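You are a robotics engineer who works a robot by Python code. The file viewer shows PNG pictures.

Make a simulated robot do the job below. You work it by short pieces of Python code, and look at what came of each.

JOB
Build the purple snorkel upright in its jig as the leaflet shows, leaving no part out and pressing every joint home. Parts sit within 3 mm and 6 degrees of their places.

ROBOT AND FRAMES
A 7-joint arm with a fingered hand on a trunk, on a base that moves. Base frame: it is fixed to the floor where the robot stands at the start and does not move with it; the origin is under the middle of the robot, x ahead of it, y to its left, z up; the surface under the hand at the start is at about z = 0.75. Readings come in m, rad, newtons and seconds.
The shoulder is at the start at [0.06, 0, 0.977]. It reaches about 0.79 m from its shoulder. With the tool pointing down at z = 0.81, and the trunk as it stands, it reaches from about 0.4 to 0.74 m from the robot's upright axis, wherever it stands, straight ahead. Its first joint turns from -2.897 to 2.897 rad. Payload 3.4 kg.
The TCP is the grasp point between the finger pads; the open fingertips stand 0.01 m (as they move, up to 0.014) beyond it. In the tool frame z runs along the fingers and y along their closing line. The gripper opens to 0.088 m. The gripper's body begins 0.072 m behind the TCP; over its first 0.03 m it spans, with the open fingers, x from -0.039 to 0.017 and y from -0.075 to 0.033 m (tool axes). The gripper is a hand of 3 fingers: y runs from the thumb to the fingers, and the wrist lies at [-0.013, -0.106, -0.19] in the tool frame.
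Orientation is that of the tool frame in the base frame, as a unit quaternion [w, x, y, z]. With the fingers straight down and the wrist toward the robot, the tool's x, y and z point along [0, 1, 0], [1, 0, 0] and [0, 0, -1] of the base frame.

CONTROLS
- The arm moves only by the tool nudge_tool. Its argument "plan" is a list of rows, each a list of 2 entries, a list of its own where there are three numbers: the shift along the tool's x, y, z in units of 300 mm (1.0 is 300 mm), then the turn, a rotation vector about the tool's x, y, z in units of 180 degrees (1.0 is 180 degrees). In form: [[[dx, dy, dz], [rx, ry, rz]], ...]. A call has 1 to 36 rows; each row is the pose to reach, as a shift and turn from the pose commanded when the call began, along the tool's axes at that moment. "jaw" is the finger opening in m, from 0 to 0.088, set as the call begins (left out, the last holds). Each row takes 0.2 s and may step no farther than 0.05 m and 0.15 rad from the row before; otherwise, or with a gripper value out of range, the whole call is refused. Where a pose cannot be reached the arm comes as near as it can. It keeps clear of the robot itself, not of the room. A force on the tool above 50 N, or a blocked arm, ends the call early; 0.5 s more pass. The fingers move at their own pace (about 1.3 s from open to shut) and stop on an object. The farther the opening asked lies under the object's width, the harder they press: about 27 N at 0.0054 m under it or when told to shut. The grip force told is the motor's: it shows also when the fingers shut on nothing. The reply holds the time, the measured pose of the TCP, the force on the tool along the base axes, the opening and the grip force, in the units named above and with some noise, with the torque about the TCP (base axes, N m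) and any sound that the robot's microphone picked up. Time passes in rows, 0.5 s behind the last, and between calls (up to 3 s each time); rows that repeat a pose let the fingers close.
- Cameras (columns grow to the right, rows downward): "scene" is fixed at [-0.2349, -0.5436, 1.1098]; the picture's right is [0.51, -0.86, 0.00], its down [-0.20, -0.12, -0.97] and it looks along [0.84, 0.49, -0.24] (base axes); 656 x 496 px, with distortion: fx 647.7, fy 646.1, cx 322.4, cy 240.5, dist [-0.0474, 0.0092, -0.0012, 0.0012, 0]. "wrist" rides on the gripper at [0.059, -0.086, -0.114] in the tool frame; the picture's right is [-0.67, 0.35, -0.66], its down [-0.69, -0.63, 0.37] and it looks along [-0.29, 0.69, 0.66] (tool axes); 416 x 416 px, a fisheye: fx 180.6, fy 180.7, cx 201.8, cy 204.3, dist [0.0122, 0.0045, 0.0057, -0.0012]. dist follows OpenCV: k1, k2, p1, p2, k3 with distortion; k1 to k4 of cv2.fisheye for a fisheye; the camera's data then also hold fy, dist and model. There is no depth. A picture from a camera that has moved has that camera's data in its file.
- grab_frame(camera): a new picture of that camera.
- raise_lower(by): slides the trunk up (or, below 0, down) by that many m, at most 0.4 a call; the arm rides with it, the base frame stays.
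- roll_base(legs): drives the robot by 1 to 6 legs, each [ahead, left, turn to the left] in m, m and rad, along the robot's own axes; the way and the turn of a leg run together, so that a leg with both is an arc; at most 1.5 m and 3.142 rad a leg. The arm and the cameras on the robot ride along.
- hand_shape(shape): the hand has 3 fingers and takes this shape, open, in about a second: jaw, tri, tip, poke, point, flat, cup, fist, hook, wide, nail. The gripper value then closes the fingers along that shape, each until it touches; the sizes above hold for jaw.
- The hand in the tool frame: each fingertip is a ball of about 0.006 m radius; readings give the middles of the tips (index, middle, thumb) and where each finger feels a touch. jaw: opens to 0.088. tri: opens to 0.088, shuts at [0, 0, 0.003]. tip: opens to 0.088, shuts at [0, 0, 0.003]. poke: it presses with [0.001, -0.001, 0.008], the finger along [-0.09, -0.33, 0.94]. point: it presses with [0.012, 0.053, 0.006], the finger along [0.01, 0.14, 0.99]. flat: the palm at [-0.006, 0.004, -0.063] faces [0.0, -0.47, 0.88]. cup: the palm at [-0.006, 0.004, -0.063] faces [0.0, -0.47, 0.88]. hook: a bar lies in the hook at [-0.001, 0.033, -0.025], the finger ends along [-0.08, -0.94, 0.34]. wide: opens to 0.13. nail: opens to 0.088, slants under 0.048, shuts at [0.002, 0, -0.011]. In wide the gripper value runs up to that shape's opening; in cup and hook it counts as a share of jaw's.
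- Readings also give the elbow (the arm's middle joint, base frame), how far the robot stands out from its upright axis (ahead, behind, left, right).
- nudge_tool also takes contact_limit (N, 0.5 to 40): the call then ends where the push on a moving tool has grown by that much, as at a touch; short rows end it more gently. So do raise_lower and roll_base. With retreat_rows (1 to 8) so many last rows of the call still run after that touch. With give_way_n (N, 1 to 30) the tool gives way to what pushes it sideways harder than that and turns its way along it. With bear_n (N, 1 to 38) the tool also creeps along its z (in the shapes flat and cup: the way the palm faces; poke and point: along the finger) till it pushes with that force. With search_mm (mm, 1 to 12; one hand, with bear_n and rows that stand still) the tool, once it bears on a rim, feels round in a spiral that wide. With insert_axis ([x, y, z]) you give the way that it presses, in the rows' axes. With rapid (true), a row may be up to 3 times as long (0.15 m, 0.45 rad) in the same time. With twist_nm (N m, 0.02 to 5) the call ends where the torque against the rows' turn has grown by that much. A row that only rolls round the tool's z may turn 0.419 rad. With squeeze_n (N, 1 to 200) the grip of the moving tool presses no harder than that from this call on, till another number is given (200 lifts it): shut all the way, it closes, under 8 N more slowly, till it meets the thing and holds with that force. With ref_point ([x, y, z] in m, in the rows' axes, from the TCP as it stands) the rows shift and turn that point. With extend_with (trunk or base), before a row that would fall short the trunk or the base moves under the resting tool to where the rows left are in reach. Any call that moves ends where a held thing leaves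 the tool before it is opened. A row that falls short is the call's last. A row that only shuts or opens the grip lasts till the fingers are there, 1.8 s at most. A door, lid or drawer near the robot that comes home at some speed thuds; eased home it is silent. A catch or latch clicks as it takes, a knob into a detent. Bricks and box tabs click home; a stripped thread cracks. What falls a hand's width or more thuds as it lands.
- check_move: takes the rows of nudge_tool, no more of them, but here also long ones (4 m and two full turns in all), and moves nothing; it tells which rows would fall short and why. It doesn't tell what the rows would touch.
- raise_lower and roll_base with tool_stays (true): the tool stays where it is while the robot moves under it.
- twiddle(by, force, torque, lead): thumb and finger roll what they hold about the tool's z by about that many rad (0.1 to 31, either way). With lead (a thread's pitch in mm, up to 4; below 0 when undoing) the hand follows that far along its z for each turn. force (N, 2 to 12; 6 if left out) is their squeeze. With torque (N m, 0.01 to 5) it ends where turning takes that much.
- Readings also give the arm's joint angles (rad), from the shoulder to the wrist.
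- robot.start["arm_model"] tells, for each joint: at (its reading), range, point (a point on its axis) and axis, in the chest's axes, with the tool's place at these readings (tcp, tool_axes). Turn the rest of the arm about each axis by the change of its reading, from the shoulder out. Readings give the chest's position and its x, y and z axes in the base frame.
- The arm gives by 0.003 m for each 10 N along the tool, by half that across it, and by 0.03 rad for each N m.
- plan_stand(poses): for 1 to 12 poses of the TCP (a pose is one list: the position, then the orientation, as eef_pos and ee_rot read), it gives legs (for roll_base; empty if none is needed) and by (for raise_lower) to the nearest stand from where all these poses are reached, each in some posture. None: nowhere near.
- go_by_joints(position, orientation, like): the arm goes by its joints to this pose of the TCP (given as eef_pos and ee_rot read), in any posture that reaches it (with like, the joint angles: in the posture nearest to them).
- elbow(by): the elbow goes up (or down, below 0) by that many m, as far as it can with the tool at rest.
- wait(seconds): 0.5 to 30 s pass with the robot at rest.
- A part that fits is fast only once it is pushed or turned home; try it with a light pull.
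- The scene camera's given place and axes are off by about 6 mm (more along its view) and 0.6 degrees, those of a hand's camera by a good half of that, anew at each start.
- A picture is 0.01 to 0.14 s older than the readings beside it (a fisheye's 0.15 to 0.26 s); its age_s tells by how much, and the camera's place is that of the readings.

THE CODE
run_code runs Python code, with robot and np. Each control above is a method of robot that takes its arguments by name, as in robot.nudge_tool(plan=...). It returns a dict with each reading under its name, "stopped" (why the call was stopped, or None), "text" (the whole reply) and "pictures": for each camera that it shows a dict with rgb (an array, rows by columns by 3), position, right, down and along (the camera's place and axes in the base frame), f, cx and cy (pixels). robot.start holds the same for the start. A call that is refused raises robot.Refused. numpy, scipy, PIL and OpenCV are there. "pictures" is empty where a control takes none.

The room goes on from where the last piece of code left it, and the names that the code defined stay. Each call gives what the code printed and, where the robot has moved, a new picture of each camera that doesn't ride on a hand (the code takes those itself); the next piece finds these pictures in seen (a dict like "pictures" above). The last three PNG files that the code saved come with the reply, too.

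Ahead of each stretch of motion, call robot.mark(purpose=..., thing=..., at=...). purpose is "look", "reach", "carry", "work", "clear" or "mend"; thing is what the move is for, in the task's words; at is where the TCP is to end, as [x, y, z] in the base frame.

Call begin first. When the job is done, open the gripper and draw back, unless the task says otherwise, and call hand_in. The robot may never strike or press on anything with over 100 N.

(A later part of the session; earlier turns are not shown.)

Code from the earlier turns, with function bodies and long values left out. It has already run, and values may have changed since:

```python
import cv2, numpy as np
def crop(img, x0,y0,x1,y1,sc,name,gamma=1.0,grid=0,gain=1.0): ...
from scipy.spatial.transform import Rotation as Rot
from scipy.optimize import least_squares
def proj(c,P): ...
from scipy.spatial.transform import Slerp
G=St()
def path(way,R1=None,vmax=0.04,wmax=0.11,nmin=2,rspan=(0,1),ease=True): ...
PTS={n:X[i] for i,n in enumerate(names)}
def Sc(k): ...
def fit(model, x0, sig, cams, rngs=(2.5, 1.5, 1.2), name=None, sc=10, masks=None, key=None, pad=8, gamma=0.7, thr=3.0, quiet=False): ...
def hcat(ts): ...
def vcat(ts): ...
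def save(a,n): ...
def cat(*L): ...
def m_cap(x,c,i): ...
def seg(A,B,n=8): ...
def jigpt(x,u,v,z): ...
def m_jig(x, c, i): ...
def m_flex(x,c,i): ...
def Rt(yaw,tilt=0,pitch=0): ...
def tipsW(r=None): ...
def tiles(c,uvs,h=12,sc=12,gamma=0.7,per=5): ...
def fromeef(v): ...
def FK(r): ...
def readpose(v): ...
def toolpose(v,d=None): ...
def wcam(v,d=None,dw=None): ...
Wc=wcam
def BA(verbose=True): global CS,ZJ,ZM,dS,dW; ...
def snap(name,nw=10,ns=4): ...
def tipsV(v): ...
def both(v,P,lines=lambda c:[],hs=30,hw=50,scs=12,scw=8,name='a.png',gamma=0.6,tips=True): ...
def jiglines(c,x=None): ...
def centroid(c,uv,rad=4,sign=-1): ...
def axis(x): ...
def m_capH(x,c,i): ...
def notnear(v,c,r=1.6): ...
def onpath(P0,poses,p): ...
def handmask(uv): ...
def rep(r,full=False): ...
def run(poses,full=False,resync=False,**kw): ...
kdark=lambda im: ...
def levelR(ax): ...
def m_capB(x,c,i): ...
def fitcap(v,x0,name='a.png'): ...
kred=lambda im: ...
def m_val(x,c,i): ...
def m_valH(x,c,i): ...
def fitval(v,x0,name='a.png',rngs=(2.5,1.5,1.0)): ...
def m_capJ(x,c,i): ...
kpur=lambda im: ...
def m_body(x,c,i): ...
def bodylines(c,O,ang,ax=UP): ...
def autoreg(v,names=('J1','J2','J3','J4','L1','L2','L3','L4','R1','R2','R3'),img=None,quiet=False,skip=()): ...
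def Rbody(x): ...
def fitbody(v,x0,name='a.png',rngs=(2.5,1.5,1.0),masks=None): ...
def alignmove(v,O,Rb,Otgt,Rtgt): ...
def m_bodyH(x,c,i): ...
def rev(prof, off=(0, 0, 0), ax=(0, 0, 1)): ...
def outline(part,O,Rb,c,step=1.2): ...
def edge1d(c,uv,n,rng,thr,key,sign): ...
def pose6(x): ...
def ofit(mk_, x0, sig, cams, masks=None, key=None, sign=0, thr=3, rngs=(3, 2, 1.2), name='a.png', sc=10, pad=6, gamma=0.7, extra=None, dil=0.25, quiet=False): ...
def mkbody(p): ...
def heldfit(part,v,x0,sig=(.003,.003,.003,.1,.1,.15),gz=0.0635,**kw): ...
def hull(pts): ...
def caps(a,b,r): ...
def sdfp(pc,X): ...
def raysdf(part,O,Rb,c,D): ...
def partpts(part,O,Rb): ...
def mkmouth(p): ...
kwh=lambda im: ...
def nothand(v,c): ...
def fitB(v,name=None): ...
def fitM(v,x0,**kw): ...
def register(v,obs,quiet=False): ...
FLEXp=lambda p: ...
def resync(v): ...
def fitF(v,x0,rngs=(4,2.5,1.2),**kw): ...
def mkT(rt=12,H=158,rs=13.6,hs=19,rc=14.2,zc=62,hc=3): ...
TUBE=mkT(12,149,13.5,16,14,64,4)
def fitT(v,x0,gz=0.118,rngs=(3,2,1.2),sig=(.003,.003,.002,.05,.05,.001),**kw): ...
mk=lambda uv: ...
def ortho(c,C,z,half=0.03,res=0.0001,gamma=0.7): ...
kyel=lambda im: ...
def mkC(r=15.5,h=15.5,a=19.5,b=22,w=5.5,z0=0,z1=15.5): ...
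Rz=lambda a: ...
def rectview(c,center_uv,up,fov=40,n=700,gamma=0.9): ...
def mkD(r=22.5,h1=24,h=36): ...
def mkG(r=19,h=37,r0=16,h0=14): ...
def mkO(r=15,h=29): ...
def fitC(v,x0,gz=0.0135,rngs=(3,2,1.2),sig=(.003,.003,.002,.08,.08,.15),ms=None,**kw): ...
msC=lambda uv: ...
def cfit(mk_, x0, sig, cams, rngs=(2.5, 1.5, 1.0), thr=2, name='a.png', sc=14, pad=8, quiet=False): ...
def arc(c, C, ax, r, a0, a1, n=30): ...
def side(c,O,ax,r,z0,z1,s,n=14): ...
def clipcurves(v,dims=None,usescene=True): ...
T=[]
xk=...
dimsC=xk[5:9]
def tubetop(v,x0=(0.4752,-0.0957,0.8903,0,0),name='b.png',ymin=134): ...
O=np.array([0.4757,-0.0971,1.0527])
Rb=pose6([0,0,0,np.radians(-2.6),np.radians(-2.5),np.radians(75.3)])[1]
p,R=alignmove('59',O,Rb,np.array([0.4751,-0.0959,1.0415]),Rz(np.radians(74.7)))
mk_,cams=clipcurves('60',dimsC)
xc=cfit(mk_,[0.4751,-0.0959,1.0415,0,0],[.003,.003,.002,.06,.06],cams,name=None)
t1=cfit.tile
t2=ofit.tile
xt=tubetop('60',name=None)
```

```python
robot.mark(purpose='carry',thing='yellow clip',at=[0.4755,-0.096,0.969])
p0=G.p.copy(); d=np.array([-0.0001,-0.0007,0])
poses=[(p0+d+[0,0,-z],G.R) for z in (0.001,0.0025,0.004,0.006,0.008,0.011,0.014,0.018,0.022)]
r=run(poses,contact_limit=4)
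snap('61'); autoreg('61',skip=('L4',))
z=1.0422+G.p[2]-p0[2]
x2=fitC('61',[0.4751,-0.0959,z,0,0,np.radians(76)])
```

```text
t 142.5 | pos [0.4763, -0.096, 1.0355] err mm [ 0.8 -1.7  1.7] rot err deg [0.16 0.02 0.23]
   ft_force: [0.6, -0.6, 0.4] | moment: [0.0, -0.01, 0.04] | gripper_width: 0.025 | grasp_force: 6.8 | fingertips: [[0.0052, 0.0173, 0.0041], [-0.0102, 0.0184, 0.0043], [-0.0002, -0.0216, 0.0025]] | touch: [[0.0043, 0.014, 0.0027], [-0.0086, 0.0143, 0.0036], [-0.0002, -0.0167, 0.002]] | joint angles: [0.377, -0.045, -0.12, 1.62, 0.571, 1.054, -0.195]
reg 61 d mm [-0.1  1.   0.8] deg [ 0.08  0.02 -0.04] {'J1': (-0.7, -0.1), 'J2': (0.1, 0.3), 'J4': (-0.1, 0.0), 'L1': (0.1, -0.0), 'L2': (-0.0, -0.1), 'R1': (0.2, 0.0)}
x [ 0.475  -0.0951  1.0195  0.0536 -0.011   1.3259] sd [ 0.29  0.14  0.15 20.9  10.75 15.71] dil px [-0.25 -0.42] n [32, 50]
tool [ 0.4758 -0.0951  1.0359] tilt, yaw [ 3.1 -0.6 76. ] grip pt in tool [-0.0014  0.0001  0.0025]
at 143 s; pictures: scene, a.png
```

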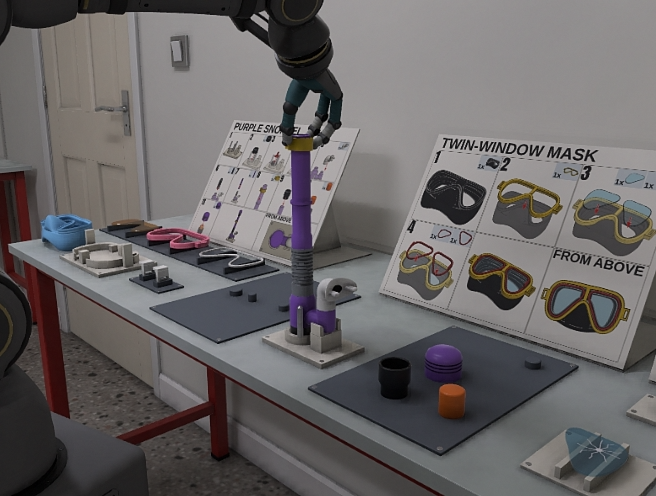

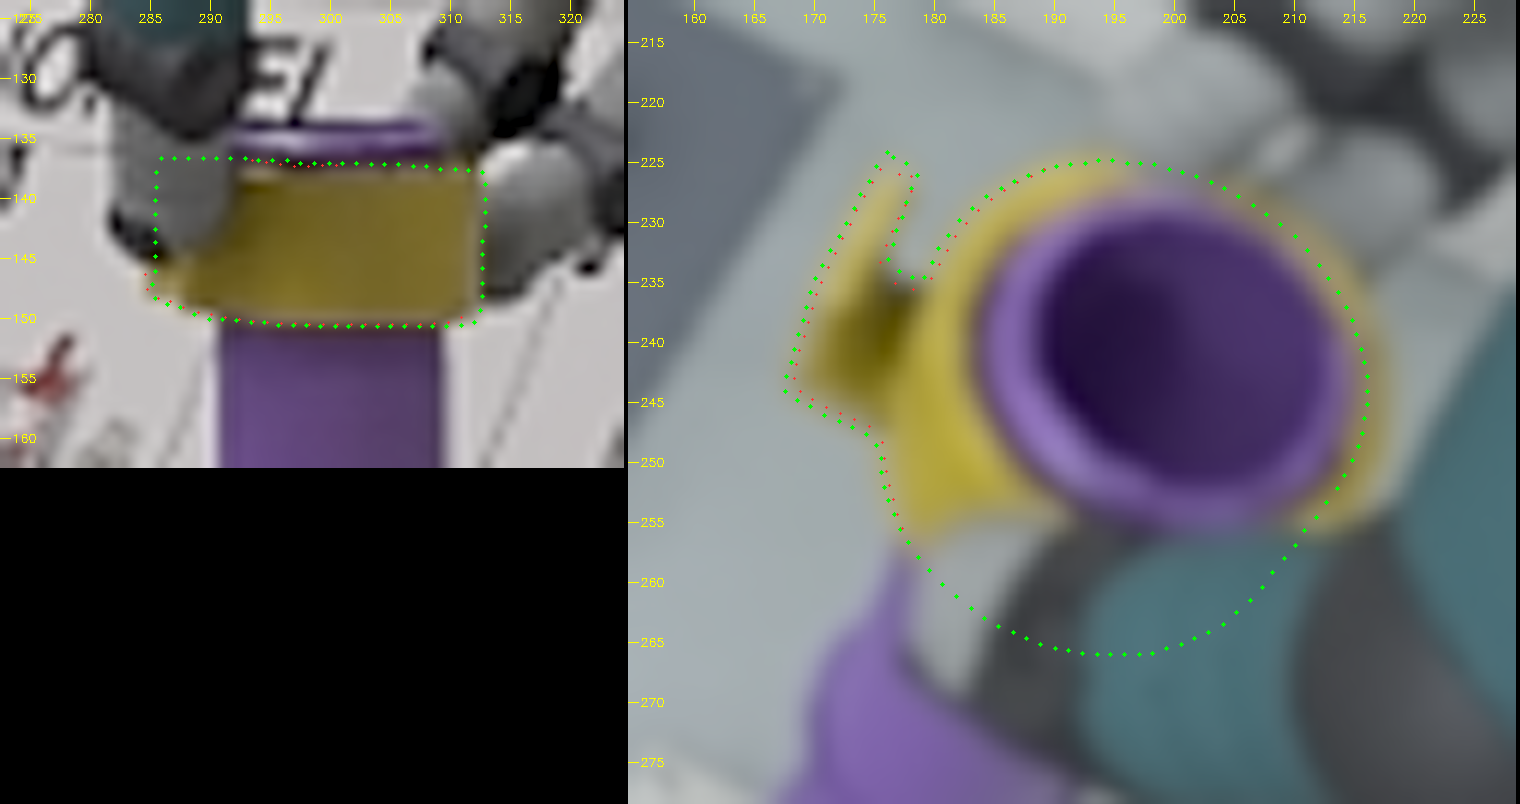

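```python
p0=G.p.copy(); d=np.array([0.0,-0.0009,0])
Rn=Rot.from_rotvec(np.radians(1.5)*G.R[:,1]).as_matrix()@G.R
print('lean now',np.degrees(np.arccos(-G.R[2,2])),'new',np.degrees(np.arccos(-Rn[2,2])))
sl=Slerp([0,1],Rot.from_matrix([G.R,Rn]))
zs=[0.005,0.012,0.020,0.028,0.036,0.044,0.051,0.056,0.059,0.061,0.063,0.065,0.067]
poses=[(p0+d+[0,0,-z],sl(min(1,z/0.04)).as_matrix()) for z in zs]
r=run(poses,contact_limit=4.5)
snap('62'); autoreg('62',skip=('L4',))
z=1.0195+G.p[2]-p0[2]
x2=fitC('62',[0.4751,-0.0959,z,0,0,np.radians(76)],name='b.png')
both('62',np.array([0.475,-0.0956,0.995]),lambda c:[],hs=60,hw=80,scs=7,scw=5)
```

```text
lean now 26.92901430926067 new 28.425614208998148
t 146.7 | pos [0.4752, -0.0965, 0.9703] err mm [-0.3 -1.3  3.5] rot err deg [ 0.12  0.24 -0.07]
   ft_force: [0.7, 0.7, 2.1] | moment: [-0.01, -0.03, 0.04] | gripper_width: 0.0259 | grasp_force: 7.2 | fingertips: [[0.0052, 0.0173, 0.0041], [-0.0102, 0.0181, 0.003], [-0.0002, -0.0216, 0.0025]] | touch: [[0.0042, 0.0135, 0.0026], [-0.0087, 0.0144, 0.0039], [-0.0011, -0.0163, 0.0021]] | joint angles: [0.375, -0.04, -0.136, 1.833, 0.686, 0.89, -0.36]
reg 62 d mm [1.  0.2 0.4] deg [ 0.   -0.05 -0.01] {'J1': (-0.5, 0.3), 'J2': (-0.1, 0.1), 'J4': (0.1, -0.1), 'L1': (0.2, -0.1), 'L2': (0.1, -0.2), 'R1': (0.0, 0.1), 'R2': (0.1, -0.3)}
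x [ 0.4759 -0.096   0.9522  0.0604  0.0083  1.3161] sd [ 0.35  0.18  0.21 25.67 14.04 20.61] dil px [-0.74 -0.49] n [30, 48]
tool [ 0.4756 -0.0958  0.97  ] tilt, yaw [ 3.5  0.5 75.4] grip pt in tool [-0.0019  0.0012  0.0039]
at 147 s; pictures: scene, b.png, a.png
```

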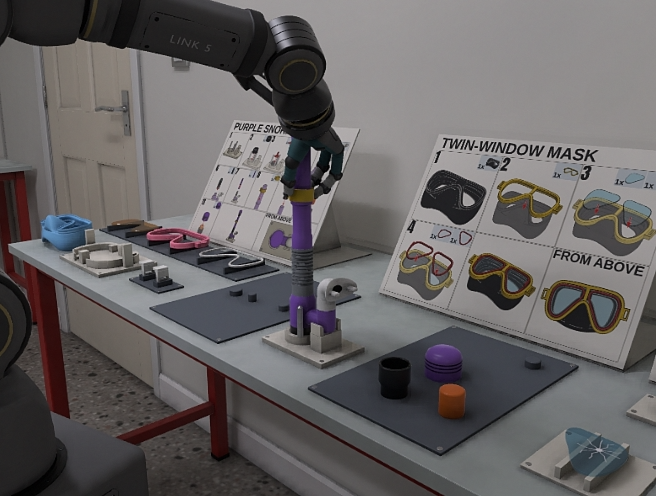

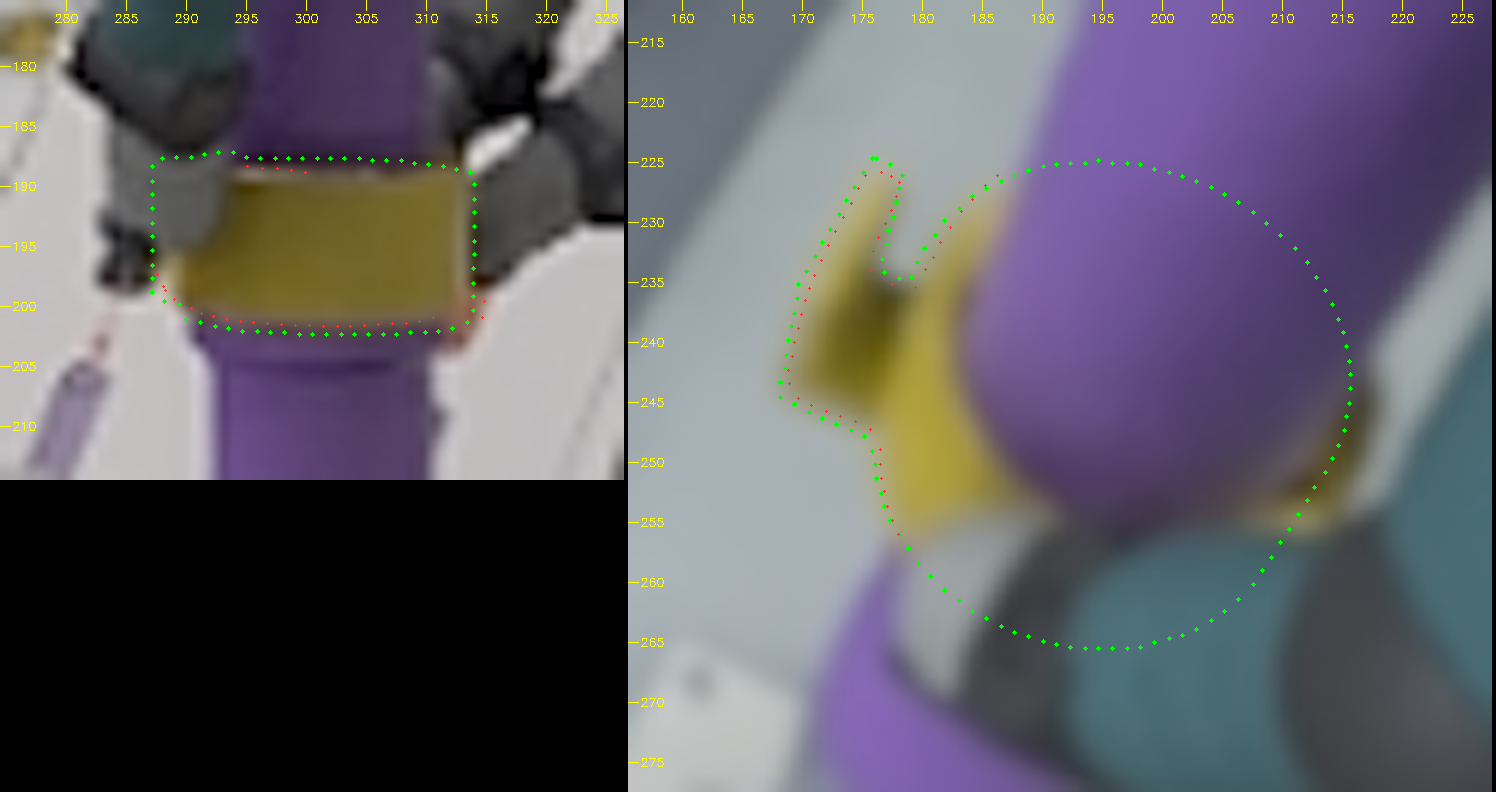

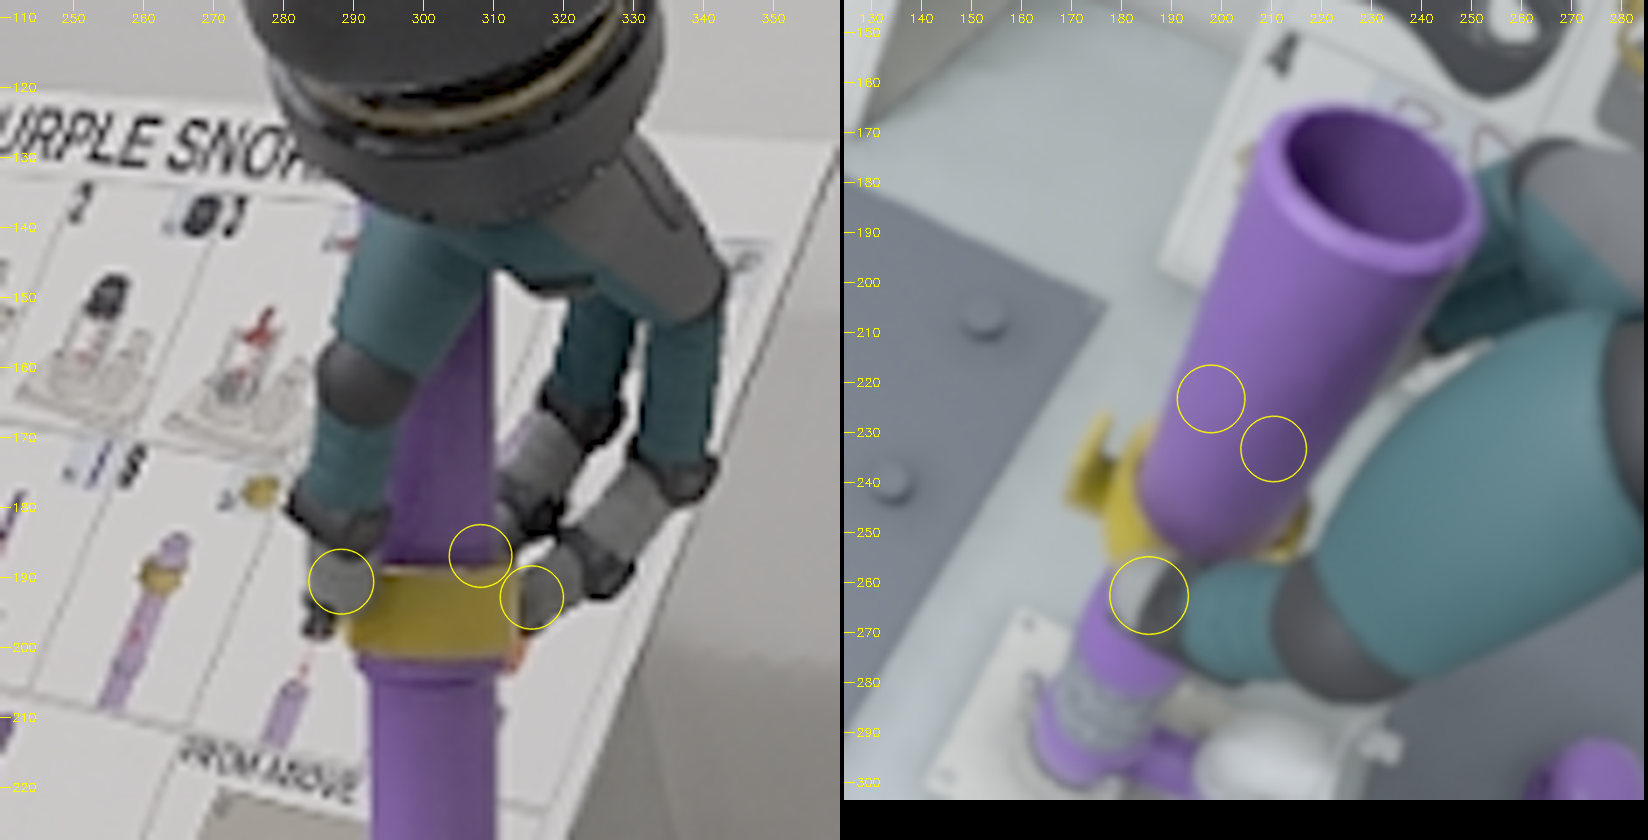

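```python
robot.mark(purpose='work',thing='yellow clip',at=[0.4755,-0.096,0.968])
p0=G.p.copy()
poses=[(p0+[0,0,-0.0011*(i+1)],G.R) for i in range(6)]
r=run(poses,contact_limit=10,squeeze_n=12)
snap('63'); autoreg('63',skip=('L4',))
x2=fitC('63',[0.4755,-0.0959,0.9525,0,0,np.radians(75.4)],sig=(.003,.003,.002,.01,.01,.15))
```

```text
t 148.7 | pos [0.4766, -0.0967, 0.9677] err mm [ 1.1 -1.5  0.9] rot err deg [ 0.16 -0.04  0.03]
   ft_force: [0.1, 0.2, 3.5] | moment: [-0.02, -0.05, -0.03] | gripper_width: 0.0253 | grasp_force: 12.1 | fingertips: [[0.0048, 0.0171, 0.0025], [-0.0091, 0.0176, 0.0033], [-0.0001, -0.0209, 0.0018]] | touch: [[0.004, 0.014, 0.003], [-0.0081, 0.0136, 0.0044], [-0.0002, -0.0169, 0.0019]] | joint angles: [0.375, -0.037, -0.138, 1.836, 0.689, 0.883, -0.363] | stopped in row 6: the force on the tool changed by as much as was asked; the commanded pose now lies on the row's line, as far along as the tool got
reg 63 d mm [0.1 0.5 0.6] deg [ 0.02  0.   -0.06] {'J1': (-0.6, 0.4), 'J2': (-0.2, 0.1), 'J4': (0.1, -0.2), 'L1': (0.1, -0.0), 'L2': (0.1, -0.3), 'R1': (0.1, 0.0), 'R2': (0.1, -0.1)}
x [ 0.4773 -0.0963  0.9504 -0.0005 -0.0006  1.3469] sd [ 0.41  0.14  0.56  8.94  7.3  18.  ] dil px [-0.41 -0.37] n [7, 49]
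tool [ 0.4761 -0.096   0.9675] tilt, yaw [-0.  -0.  77.2] grip pt in tool [-0.0017  0.0013  0.0032]
at 149 s; pictures: scene, a.png
```

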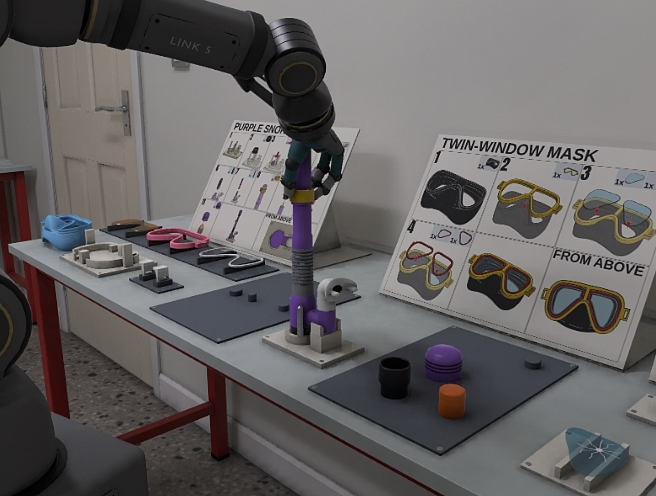

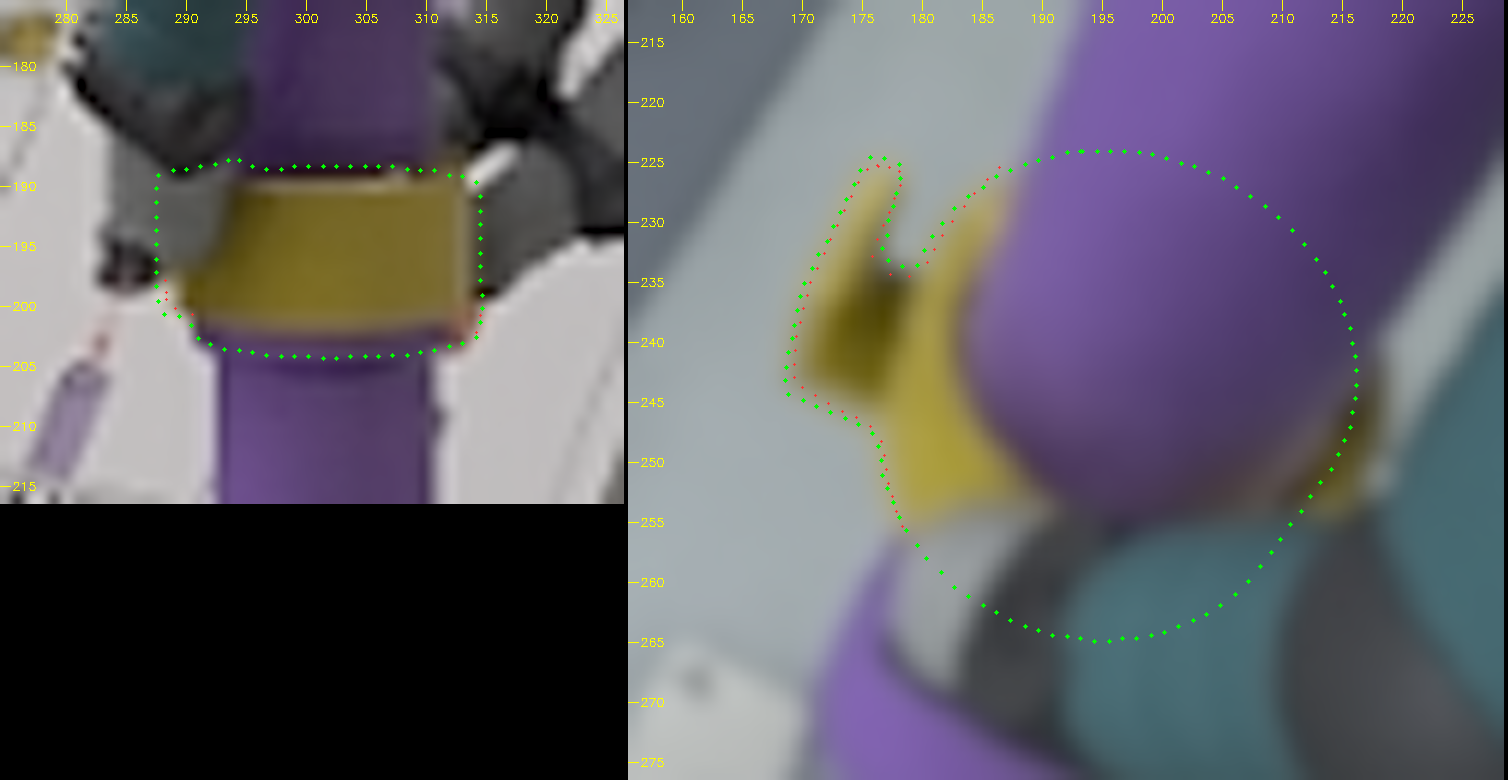

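```python
p0=G.p.copy(); Rn=Rz(np.radians(-1.8))@G.R
poses=[(p0,Rn)]+[(p0+[0,0,-0.0013*(i+1)],Rn) for i in range(9)]
r=run(poses,contact_limit=19,squeeze_n=19)
snap('64'); autoreg('64',skip=('L4',))
x2=fitC('64',[0.4755,-0.0959,0.9535,0,0,np.radians(75.4)],sig=(.001,.001,.0005,.005,.005,.15))
```

```text
t 151.1 | pos [0.477, -0.0963, 0.9631] err mm [ 1.5 -1.1  8. ] rot err deg [ 0.06 -0.5   0.01]
   ft_force: [1.8, 2.4, 17.0] | moment: [-0.02, -0.1, 0.01] | gripper_width: 0.0241 | grasp_force: 19.0 | fingertips: [[0.0054, 0.016, 0.0024], [-0.0091, 0.0176, 0.0033], [0.0009, -0.0197, 0.0015]] | touch: [[0.005, 0.0136, 0.003], [-0.0082, 0.0146, 0.003], [0.0008, -0.0166, 0.0021]] | joint angles: [0.372, -0.049, -0.134, 1.869, 0.695, 0.84, -0.356]
reg 64 d mm [-0.   0.3  0.9] deg [ 0.04  0.01 -0.  ] {'J1': (-0.6, 0.2), 'J2': (-0.0, 0.1), 'J4': (0.0, -0.1), 'L1': (0.1, 0.0), 'L2': (-0.0, -0.2), 'R1': (0.4, -0.1)}
x [ 0.4758 -0.097   0.9534 -0.0001  0.0001  1.3499] sd [ 0.34  0.12  0.28  4.46  3.9  15.86] dil px [-0.11 -0.4 ] n [19, 49]
tool [ 0.4763 -0.0966  0.9637] tilt, yaw [-0.   0.  77.3] grip pt in tool [ 0.001  -0.0004 -0.0031]
at 151 s; pictures: scene, a.png
```

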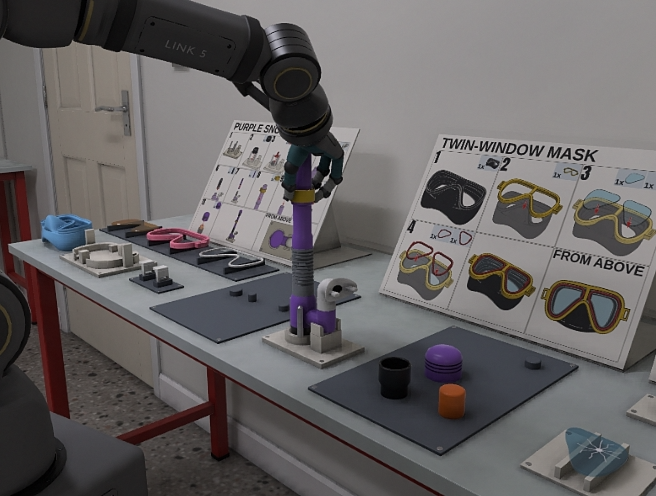

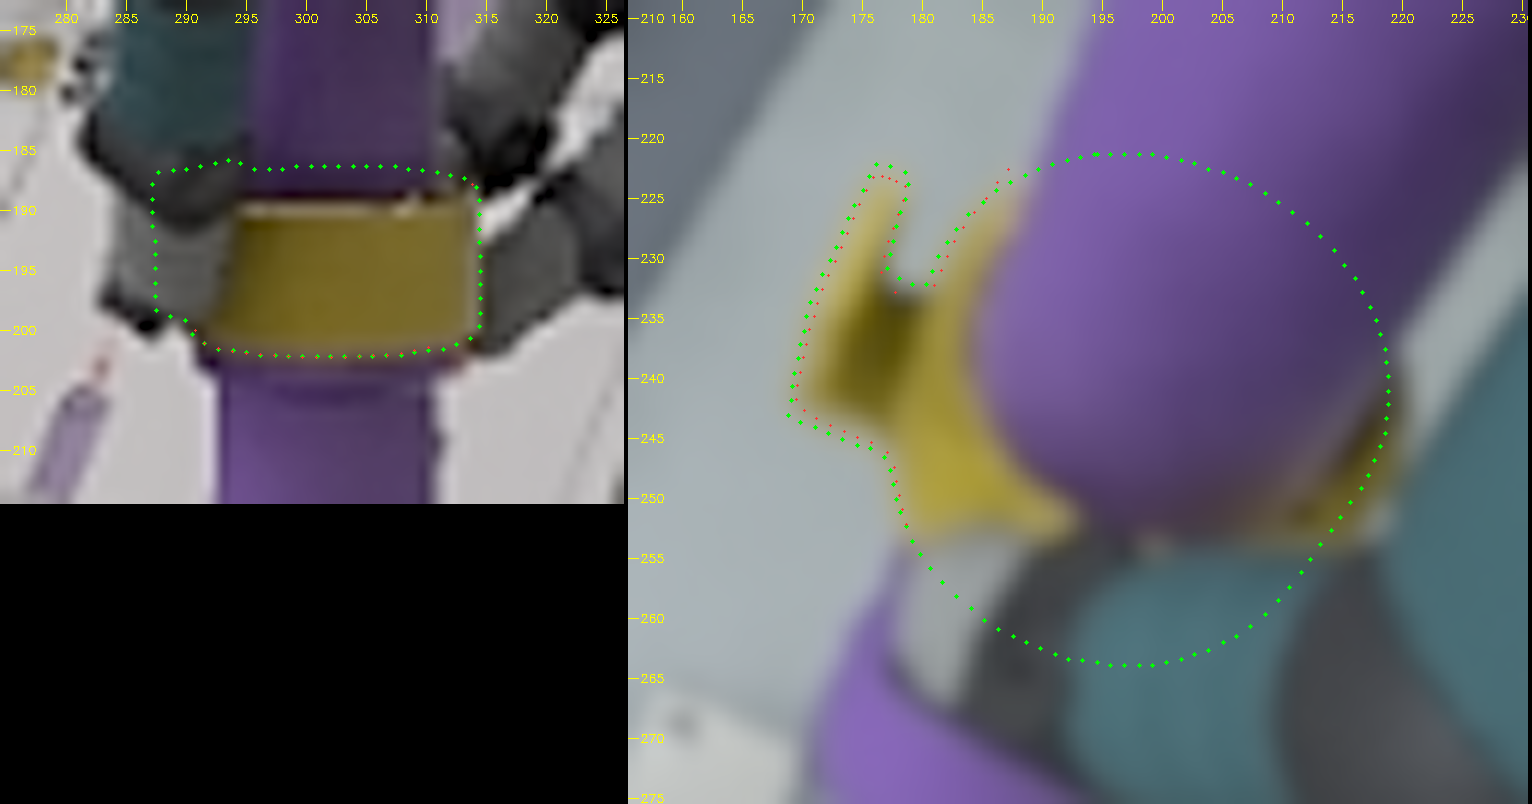

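```python
J=[np.array(PTS[k]) for k in('J1','J2','J3','J4')]; print(J)
for i in range(4):
    d=J[(i+1)%4]-J[i]; print(np.degrees(np.arctan2(d[1],d[0])).round(2),np.linalg.norm(d).round(4))
CLIP=mkC(16.4,14.3,19.8,22.5,6.0,0,14.3)
for v,x0,ms in(('57',[0.5443,-0.3119,ZM],msC),('58',[0.542,-0.3121,ZM],msC),('64',[0.4758,-0.0965,0.9535],None)):
    x2=fitC(v,[*x0,0,0,np.radians(76.5)],sig=(.002,.002,.0005,.003,.003,.15),ms=ms,rngs=(2,1.2))
save(hcat([ofit.tile,ortho(Wc('64'),(0.4758,-0.0962),0.9535+0.0143)]),'a.png')
```

```text
[array([ 0.4535, -0.0499,  0.759 ]), array([ 0.4221, -0.1576,  0.7589]), array([ 0.4848, -0.177 ,  0.759 ]), array([ 0.5191, -0.0688,  0.759 ])]
-106.24 0.1121
-17.19 0.0656
72.43 0.1135
163.94 0.0682
x [ 0.5445 -0.3121  0.755  -0.0007 -0.0002  1.3836] sd [ 0.29  0.12  0.34  2.87  2.74 12.7 ] dil px [ 0.34 -0.11] n [31, 71]
tool [ 0.5452 -0.3125  0.7696] tilt, yaw [-0.  -0.  79.3] grip pt in tool [-0.0003 -0.0007  0.0011]
x [ 0.5421 -0.3122  0.7551 -0.0003 -0.0009  1.3815] sd [ 0.32  0.12  0.33  2.71  2.8  13.56] dil px [ 0.15 -0.31] n [28, 51]
tool [ 0.5433 -0.3127  0.7685] tilt, yaw [-0.  -0.  79.2] grip pt in tool [ 0.0002 -0.0013  0.    ]
x [ 0.477  -0.0972  0.9524 -0.0004  0.0005  1.3681] sd [ 0.3   0.11  0.22  2.77  2.65 14.87] dil px [-0.67 -0.22] n [23, 47]
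tool [ 0.4763 -0.0966  0.9637] tilt, yaw [-0.   0.  78.4] grip pt in tool [ 0.0007  0.0008 -0.0022]
at 151 s; pictures: none, as the robot has not moved
```

```python
p0=G.p.copy(); Rn=Rz(np.radians(-2.0))@G.R
r=run([(p0+[-0.0004,0.0003,0.004],G.R),(p0+[-0.0007,0.0005,0.0072],Rn),(p0+[-0.0007,0.0005,0.0072],Rn)],squeeze_n=7)
snap('65'); autoreg('65',skip=('L4',))
x2=fitC('65',[0.4755,-0.096,0.9535,0,0,np.radians(76)],sig=(.002,.002,.0005,.003,.003,.15),rngs=(2,1.2))
```

```text
t 152.0 | pos [0.4753, -0.0966, 0.9632] err mm [ 0.5 -1.9  0.9] rot err deg [0.19 0.11 0.23]
   ft_force: [1.2, 1.2, 6.7] | moment: [-0.03, -0.01, 0.05] | gripper_width: 0.0259 | grasp_force: 7.6 | fingertips: [[0.0051, 0.0169, 0.0027], [-0.0091, 0.0176, 0.0033], [0.0001, -0.0207, 0.0018]] | touch: [[0.0047, 0.0136, 0.0026], [-0.0083, 0.0151, 0.0036], [-0.0001, -0.0169, 0.0019]] | joint angles: [0.368, -0.066, -0.127, 1.878, 0.661, 0.824, -0.295]
reg 65 d mm [0.4 0.4 1.3] deg [ 0.05 -0.02  0.16] {'J1': (-0.6, 0.3), 'J2': (0.0, 0.1), 'J4': (0.0, -0.2), 'L1': (-0.0, -0.0), 'L2': (-0.1, -0.1), 'R1': (0.3, -0.0), 'R2': (-0.0, -0.4)}
x [ 0.4756 -0.097   0.9527 -0.0002  0.0012  1.3615] sd [ 0.36  0.12  0.5   2.81  3.14 15.94] dil px [-0.52 -0.18] n [21, 47]
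tool [ 0.4755 -0.0957  0.9639] tilt, yaw [-0.   0.1 78. ] grip pt in tool [ 0.0001  0.0005 -0.0026]
at 152 s; pictures: scene, a.png
```

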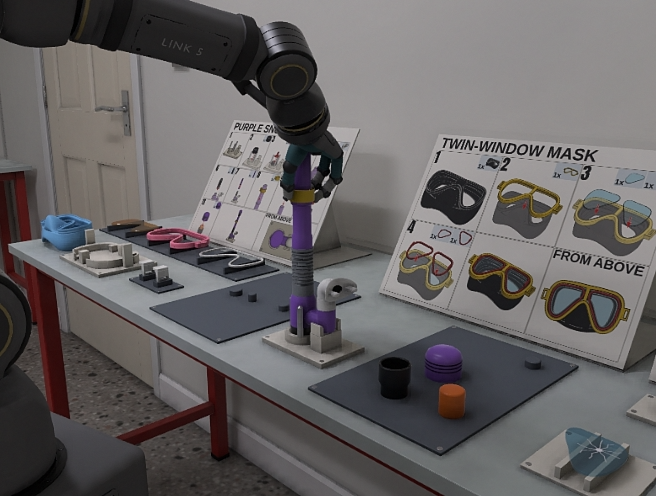

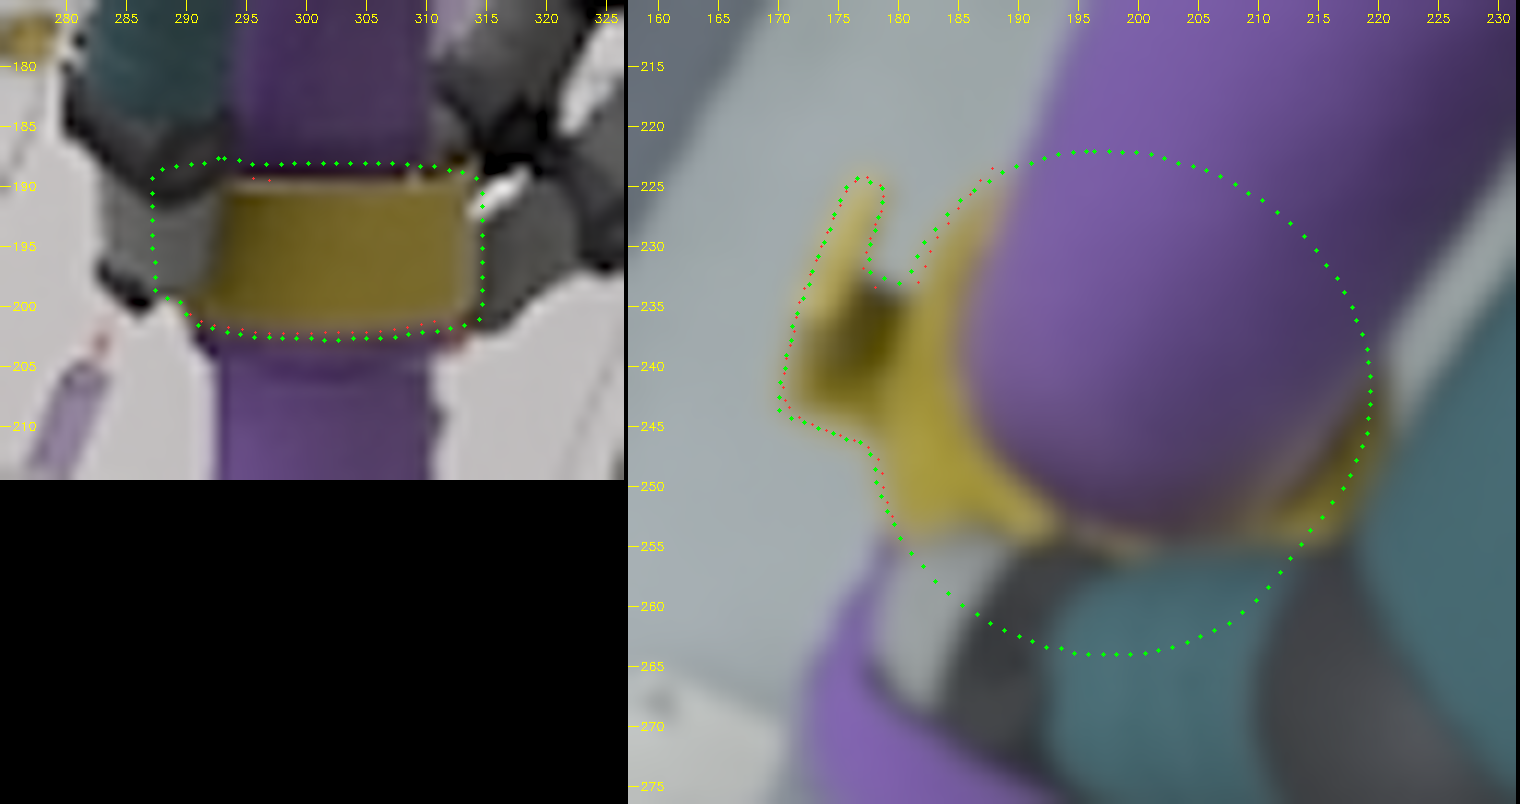

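```python
kcol=lambda im:np.maximum(kpur(im)*1.0,kyel(im)*0.6)
def hookyaw(v,name=None,z=0.9535):
    cs,cw=Sc(v),Wc(v); nn=nothand(v,cw)
    xt=ofit(lambda x:(TUBE,*pose6(np.r_[x,0])),(0.4752,-0.0957,0.8903,0,0),(.0006,.0006,.0005,.01,.01),[cs,cw],masks=[lambda uv:(uv[:,1]<245)&(uv[:,1]>207),lambda uv:nn(uv)&((uv[:,1]<222)|(uv[:,1]>262))|(uv[:,1]<205)],key=kpur,sign=1,thr=3,rngs=(2,1.2),sc=[5,6],name=None); t1=ofit.tile
    C=xt[:3]+axis(xt)*(z-xt[2]); print('axis at the clip',C)
    x=ofit(lambda x:(mkC(x[4]*1000,x[5]*1000,x[6]*1000-2.7,x[6]*1000,6.0,0,x[5]*1000),x[:3],Rz(x[3])),[*C,np.radians(76),.0164,.0148,.0225],[.0003,.0003,.0003,.15,.0003,.0005,.0005],[cw],masks=[lambda uv:(uv[:,0]<188)&(uv[:,1]<253)],key=kyel,sign=1,thr=3,rngs=(2,1.2),sc=12,name=None)
    print('hook',np.degrees(x[3]).round(1))
    if name: save(hcat([t1,ofit.tile]),name)
for v in('62','64'): hookyaw(v)
hookyaw('65','a.png')
```

```text
x [ 0.4741 -0.0958  0.8922  0.0034 -0.0063] sd [0.16 0.11 0.15 1.55 1.04] dil px [0.05 0.01] n [66, 106]
axis at the clip [ 0.4743 -0.0962  0.9535]
x [ 0.4757 -0.0963  0.9536  1.3425  0.0163  0.0155  0.0227] sd [ 0.38  0.23  0.3  15.5   0.22  0.73  0.25] dil px [-0.32] n [46]
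hook 76.9
x [ 0.4742 -0.0961  0.892   0.0042 -0.0086] sd [0.17 0.13 0.13 1.66 1.13] dil px [ 0.14 -0.13] n [65, 118]
axis at the clip [ 0.4744 -0.0966  0.9535]
x [ 0.4757 -0.0973  0.9536  1.3586  0.0163  0.0154  0.0227] sd [ 0.3   0.3   0.29 14.63  0.26  0.48  0.29] dil px [-0.32] n [50]
hook 77.8
x [ 0.4739 -0.0961  0.8918 -0.0033 -0.0076] sd [0.16 0.12 0.13 1.55 1.08] dil px [0.06 0.07] n [65, 114]
axis at the clip [ 0.4737 -0.0966  0.9535]
x [ 0.4745 -0.0968  0.9536  1.3419  0.0161  0.0154  0.0226] sd [ 0.29  0.32  0.31 13.32  0.27  0.53  0.3 ] dil px [-0.31] n [47]
hook 76.9
at 152 s; pictures: a.png
```

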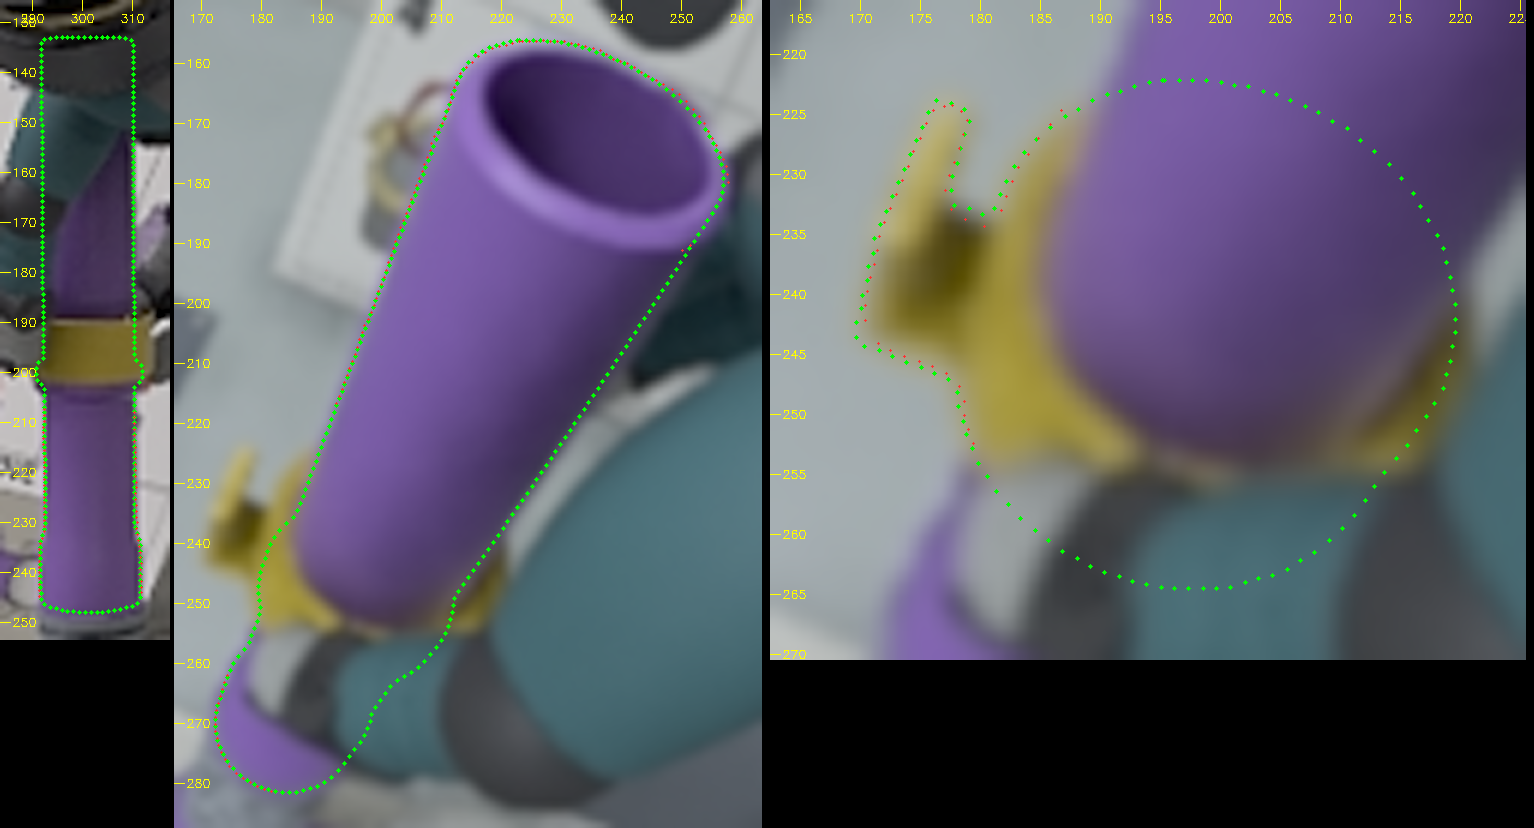

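View /workdir/runs/start0/a.png

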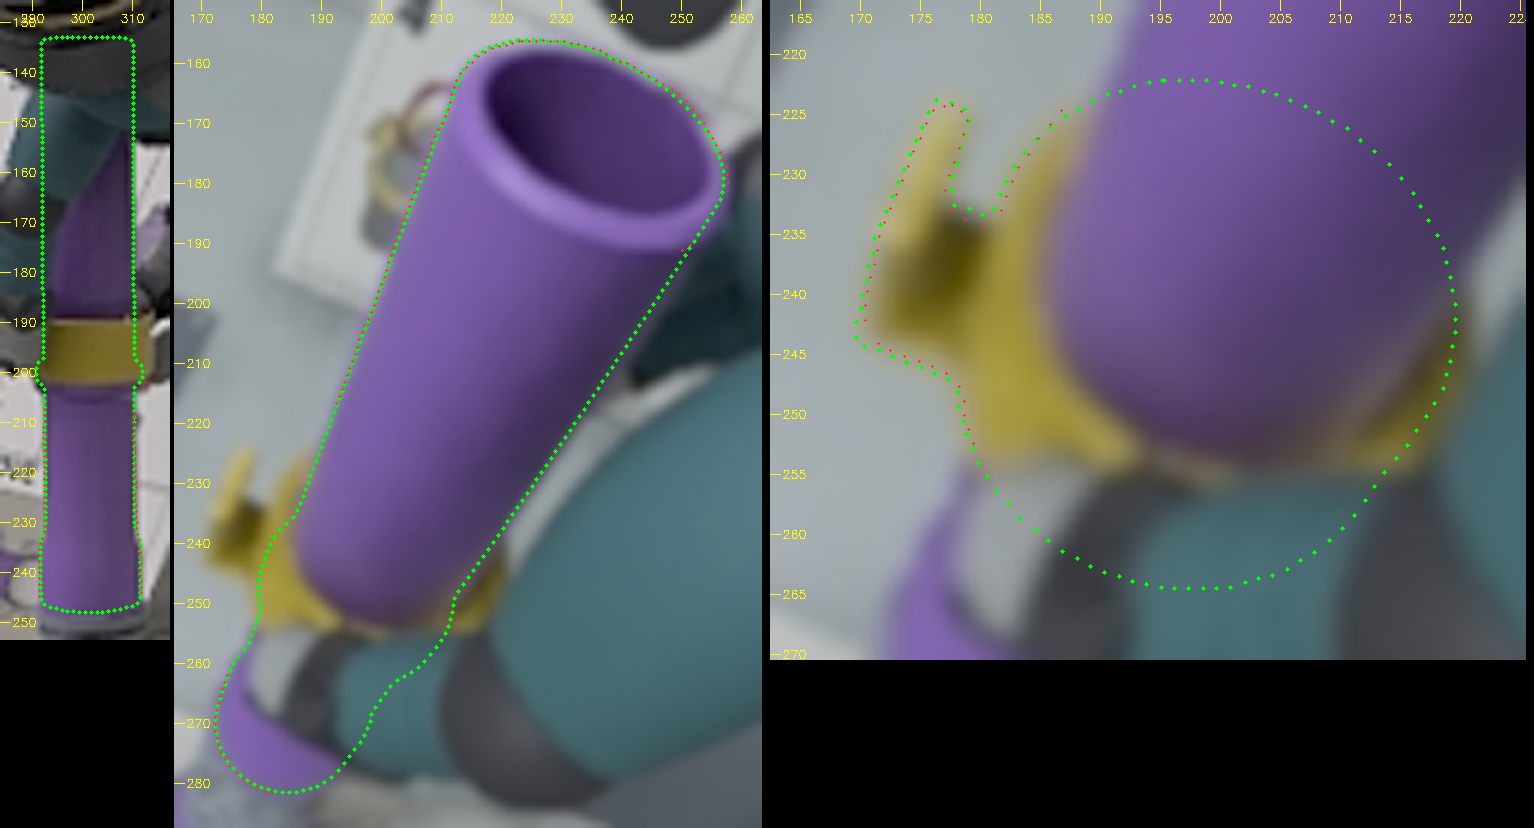

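```python
p0=G.p.copy(); Rn=Rz(np.radians(-3.0))@G.R
r=run([(p0+[0,0.0004,0.002],G.R),(p0+[0,0.0006,0.0034],G.R),(p0+[0,0.0006,0.0034],Rn),(p0+[0,0.0006,0.0034],Rn)])
snap('66'); autoreg('66',skip=('L4',))
hookyaw('66','b.png')
x2=fitC('66',[0.4755,-0.096,0.9535,0,0,np.radians(74)],sig=(.002,.002,.002,.003,.003,.15),rngs=(2,1.2))
```

```text
t 153.2 | pos [0.4758, -0.0956, 0.9657] err mm [ 1.  -1.5  0. ] rot err deg [0.29 0.02 0.14]
   ft_force: [0.3, -2.0, -0.5] | moment: [0.01, 0.03, -0.04] | gripper_width: 0.0249 | grasp_force: 4.8 | fingertips: [[0.0045, 0.0176, 0.0032], [-0.0094, 0.0188, 0.0041], [0.0001, -0.0207, 0.0018]] | touch: [[0.003, 0.0138, 0.003], [-0.0091, 0.0138, 0.0041], [-0.0009, -0.017, 0.0012]] | joint angles: [0.367, -0.089, -0.112, 1.895, 0.618, 0.789, -0.213]
reg 66 d mm [-0.5 -0.7  0.4] deg [-0.09  0.05  0.33] {'J1': (-0.6, 0.5), 'J2': (0.0, -0.1), 'J4': (-0.2, -0.1), 'L1': (0.2, 0.0), 'L2': (-0.0, 0.1), 'R1': (0.3, -0.1), 'R2': (0.1, -0.4)}
x [ 0.4735 -0.0962  0.891   0.0132 -0.0032] sd [0.19 0.15 0.23 3.25 2.99] dil px [ 0.06 -0.27] n [66, 39]
axis at the clip [ 0.4744 -0.0964  0.9535]
x [ 0.4745 -0.0976  0.9536  1.2679  0.0162  0.016   0.0227] sd [ 0.25  0.31  0.31 14.54  0.29  0.71  0.32] dil px [-0.38] n [46]
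hook 72.6
x [ 0.4757 -0.0977  0.953   0.0002  0.      1.2966] sd [ 0.31  0.13  0.21  2.77  2.71 14.87] dil px [-0.71 -0.16] n [27, 43]
tool [ 0.4753 -0.096   0.9663] tilt, yaw [ 0.   0.  74.3] grip pt in tool [-0.0011  0.0011 -0.0009]
at 153 s; pictures: scene, b.png, a.png
```

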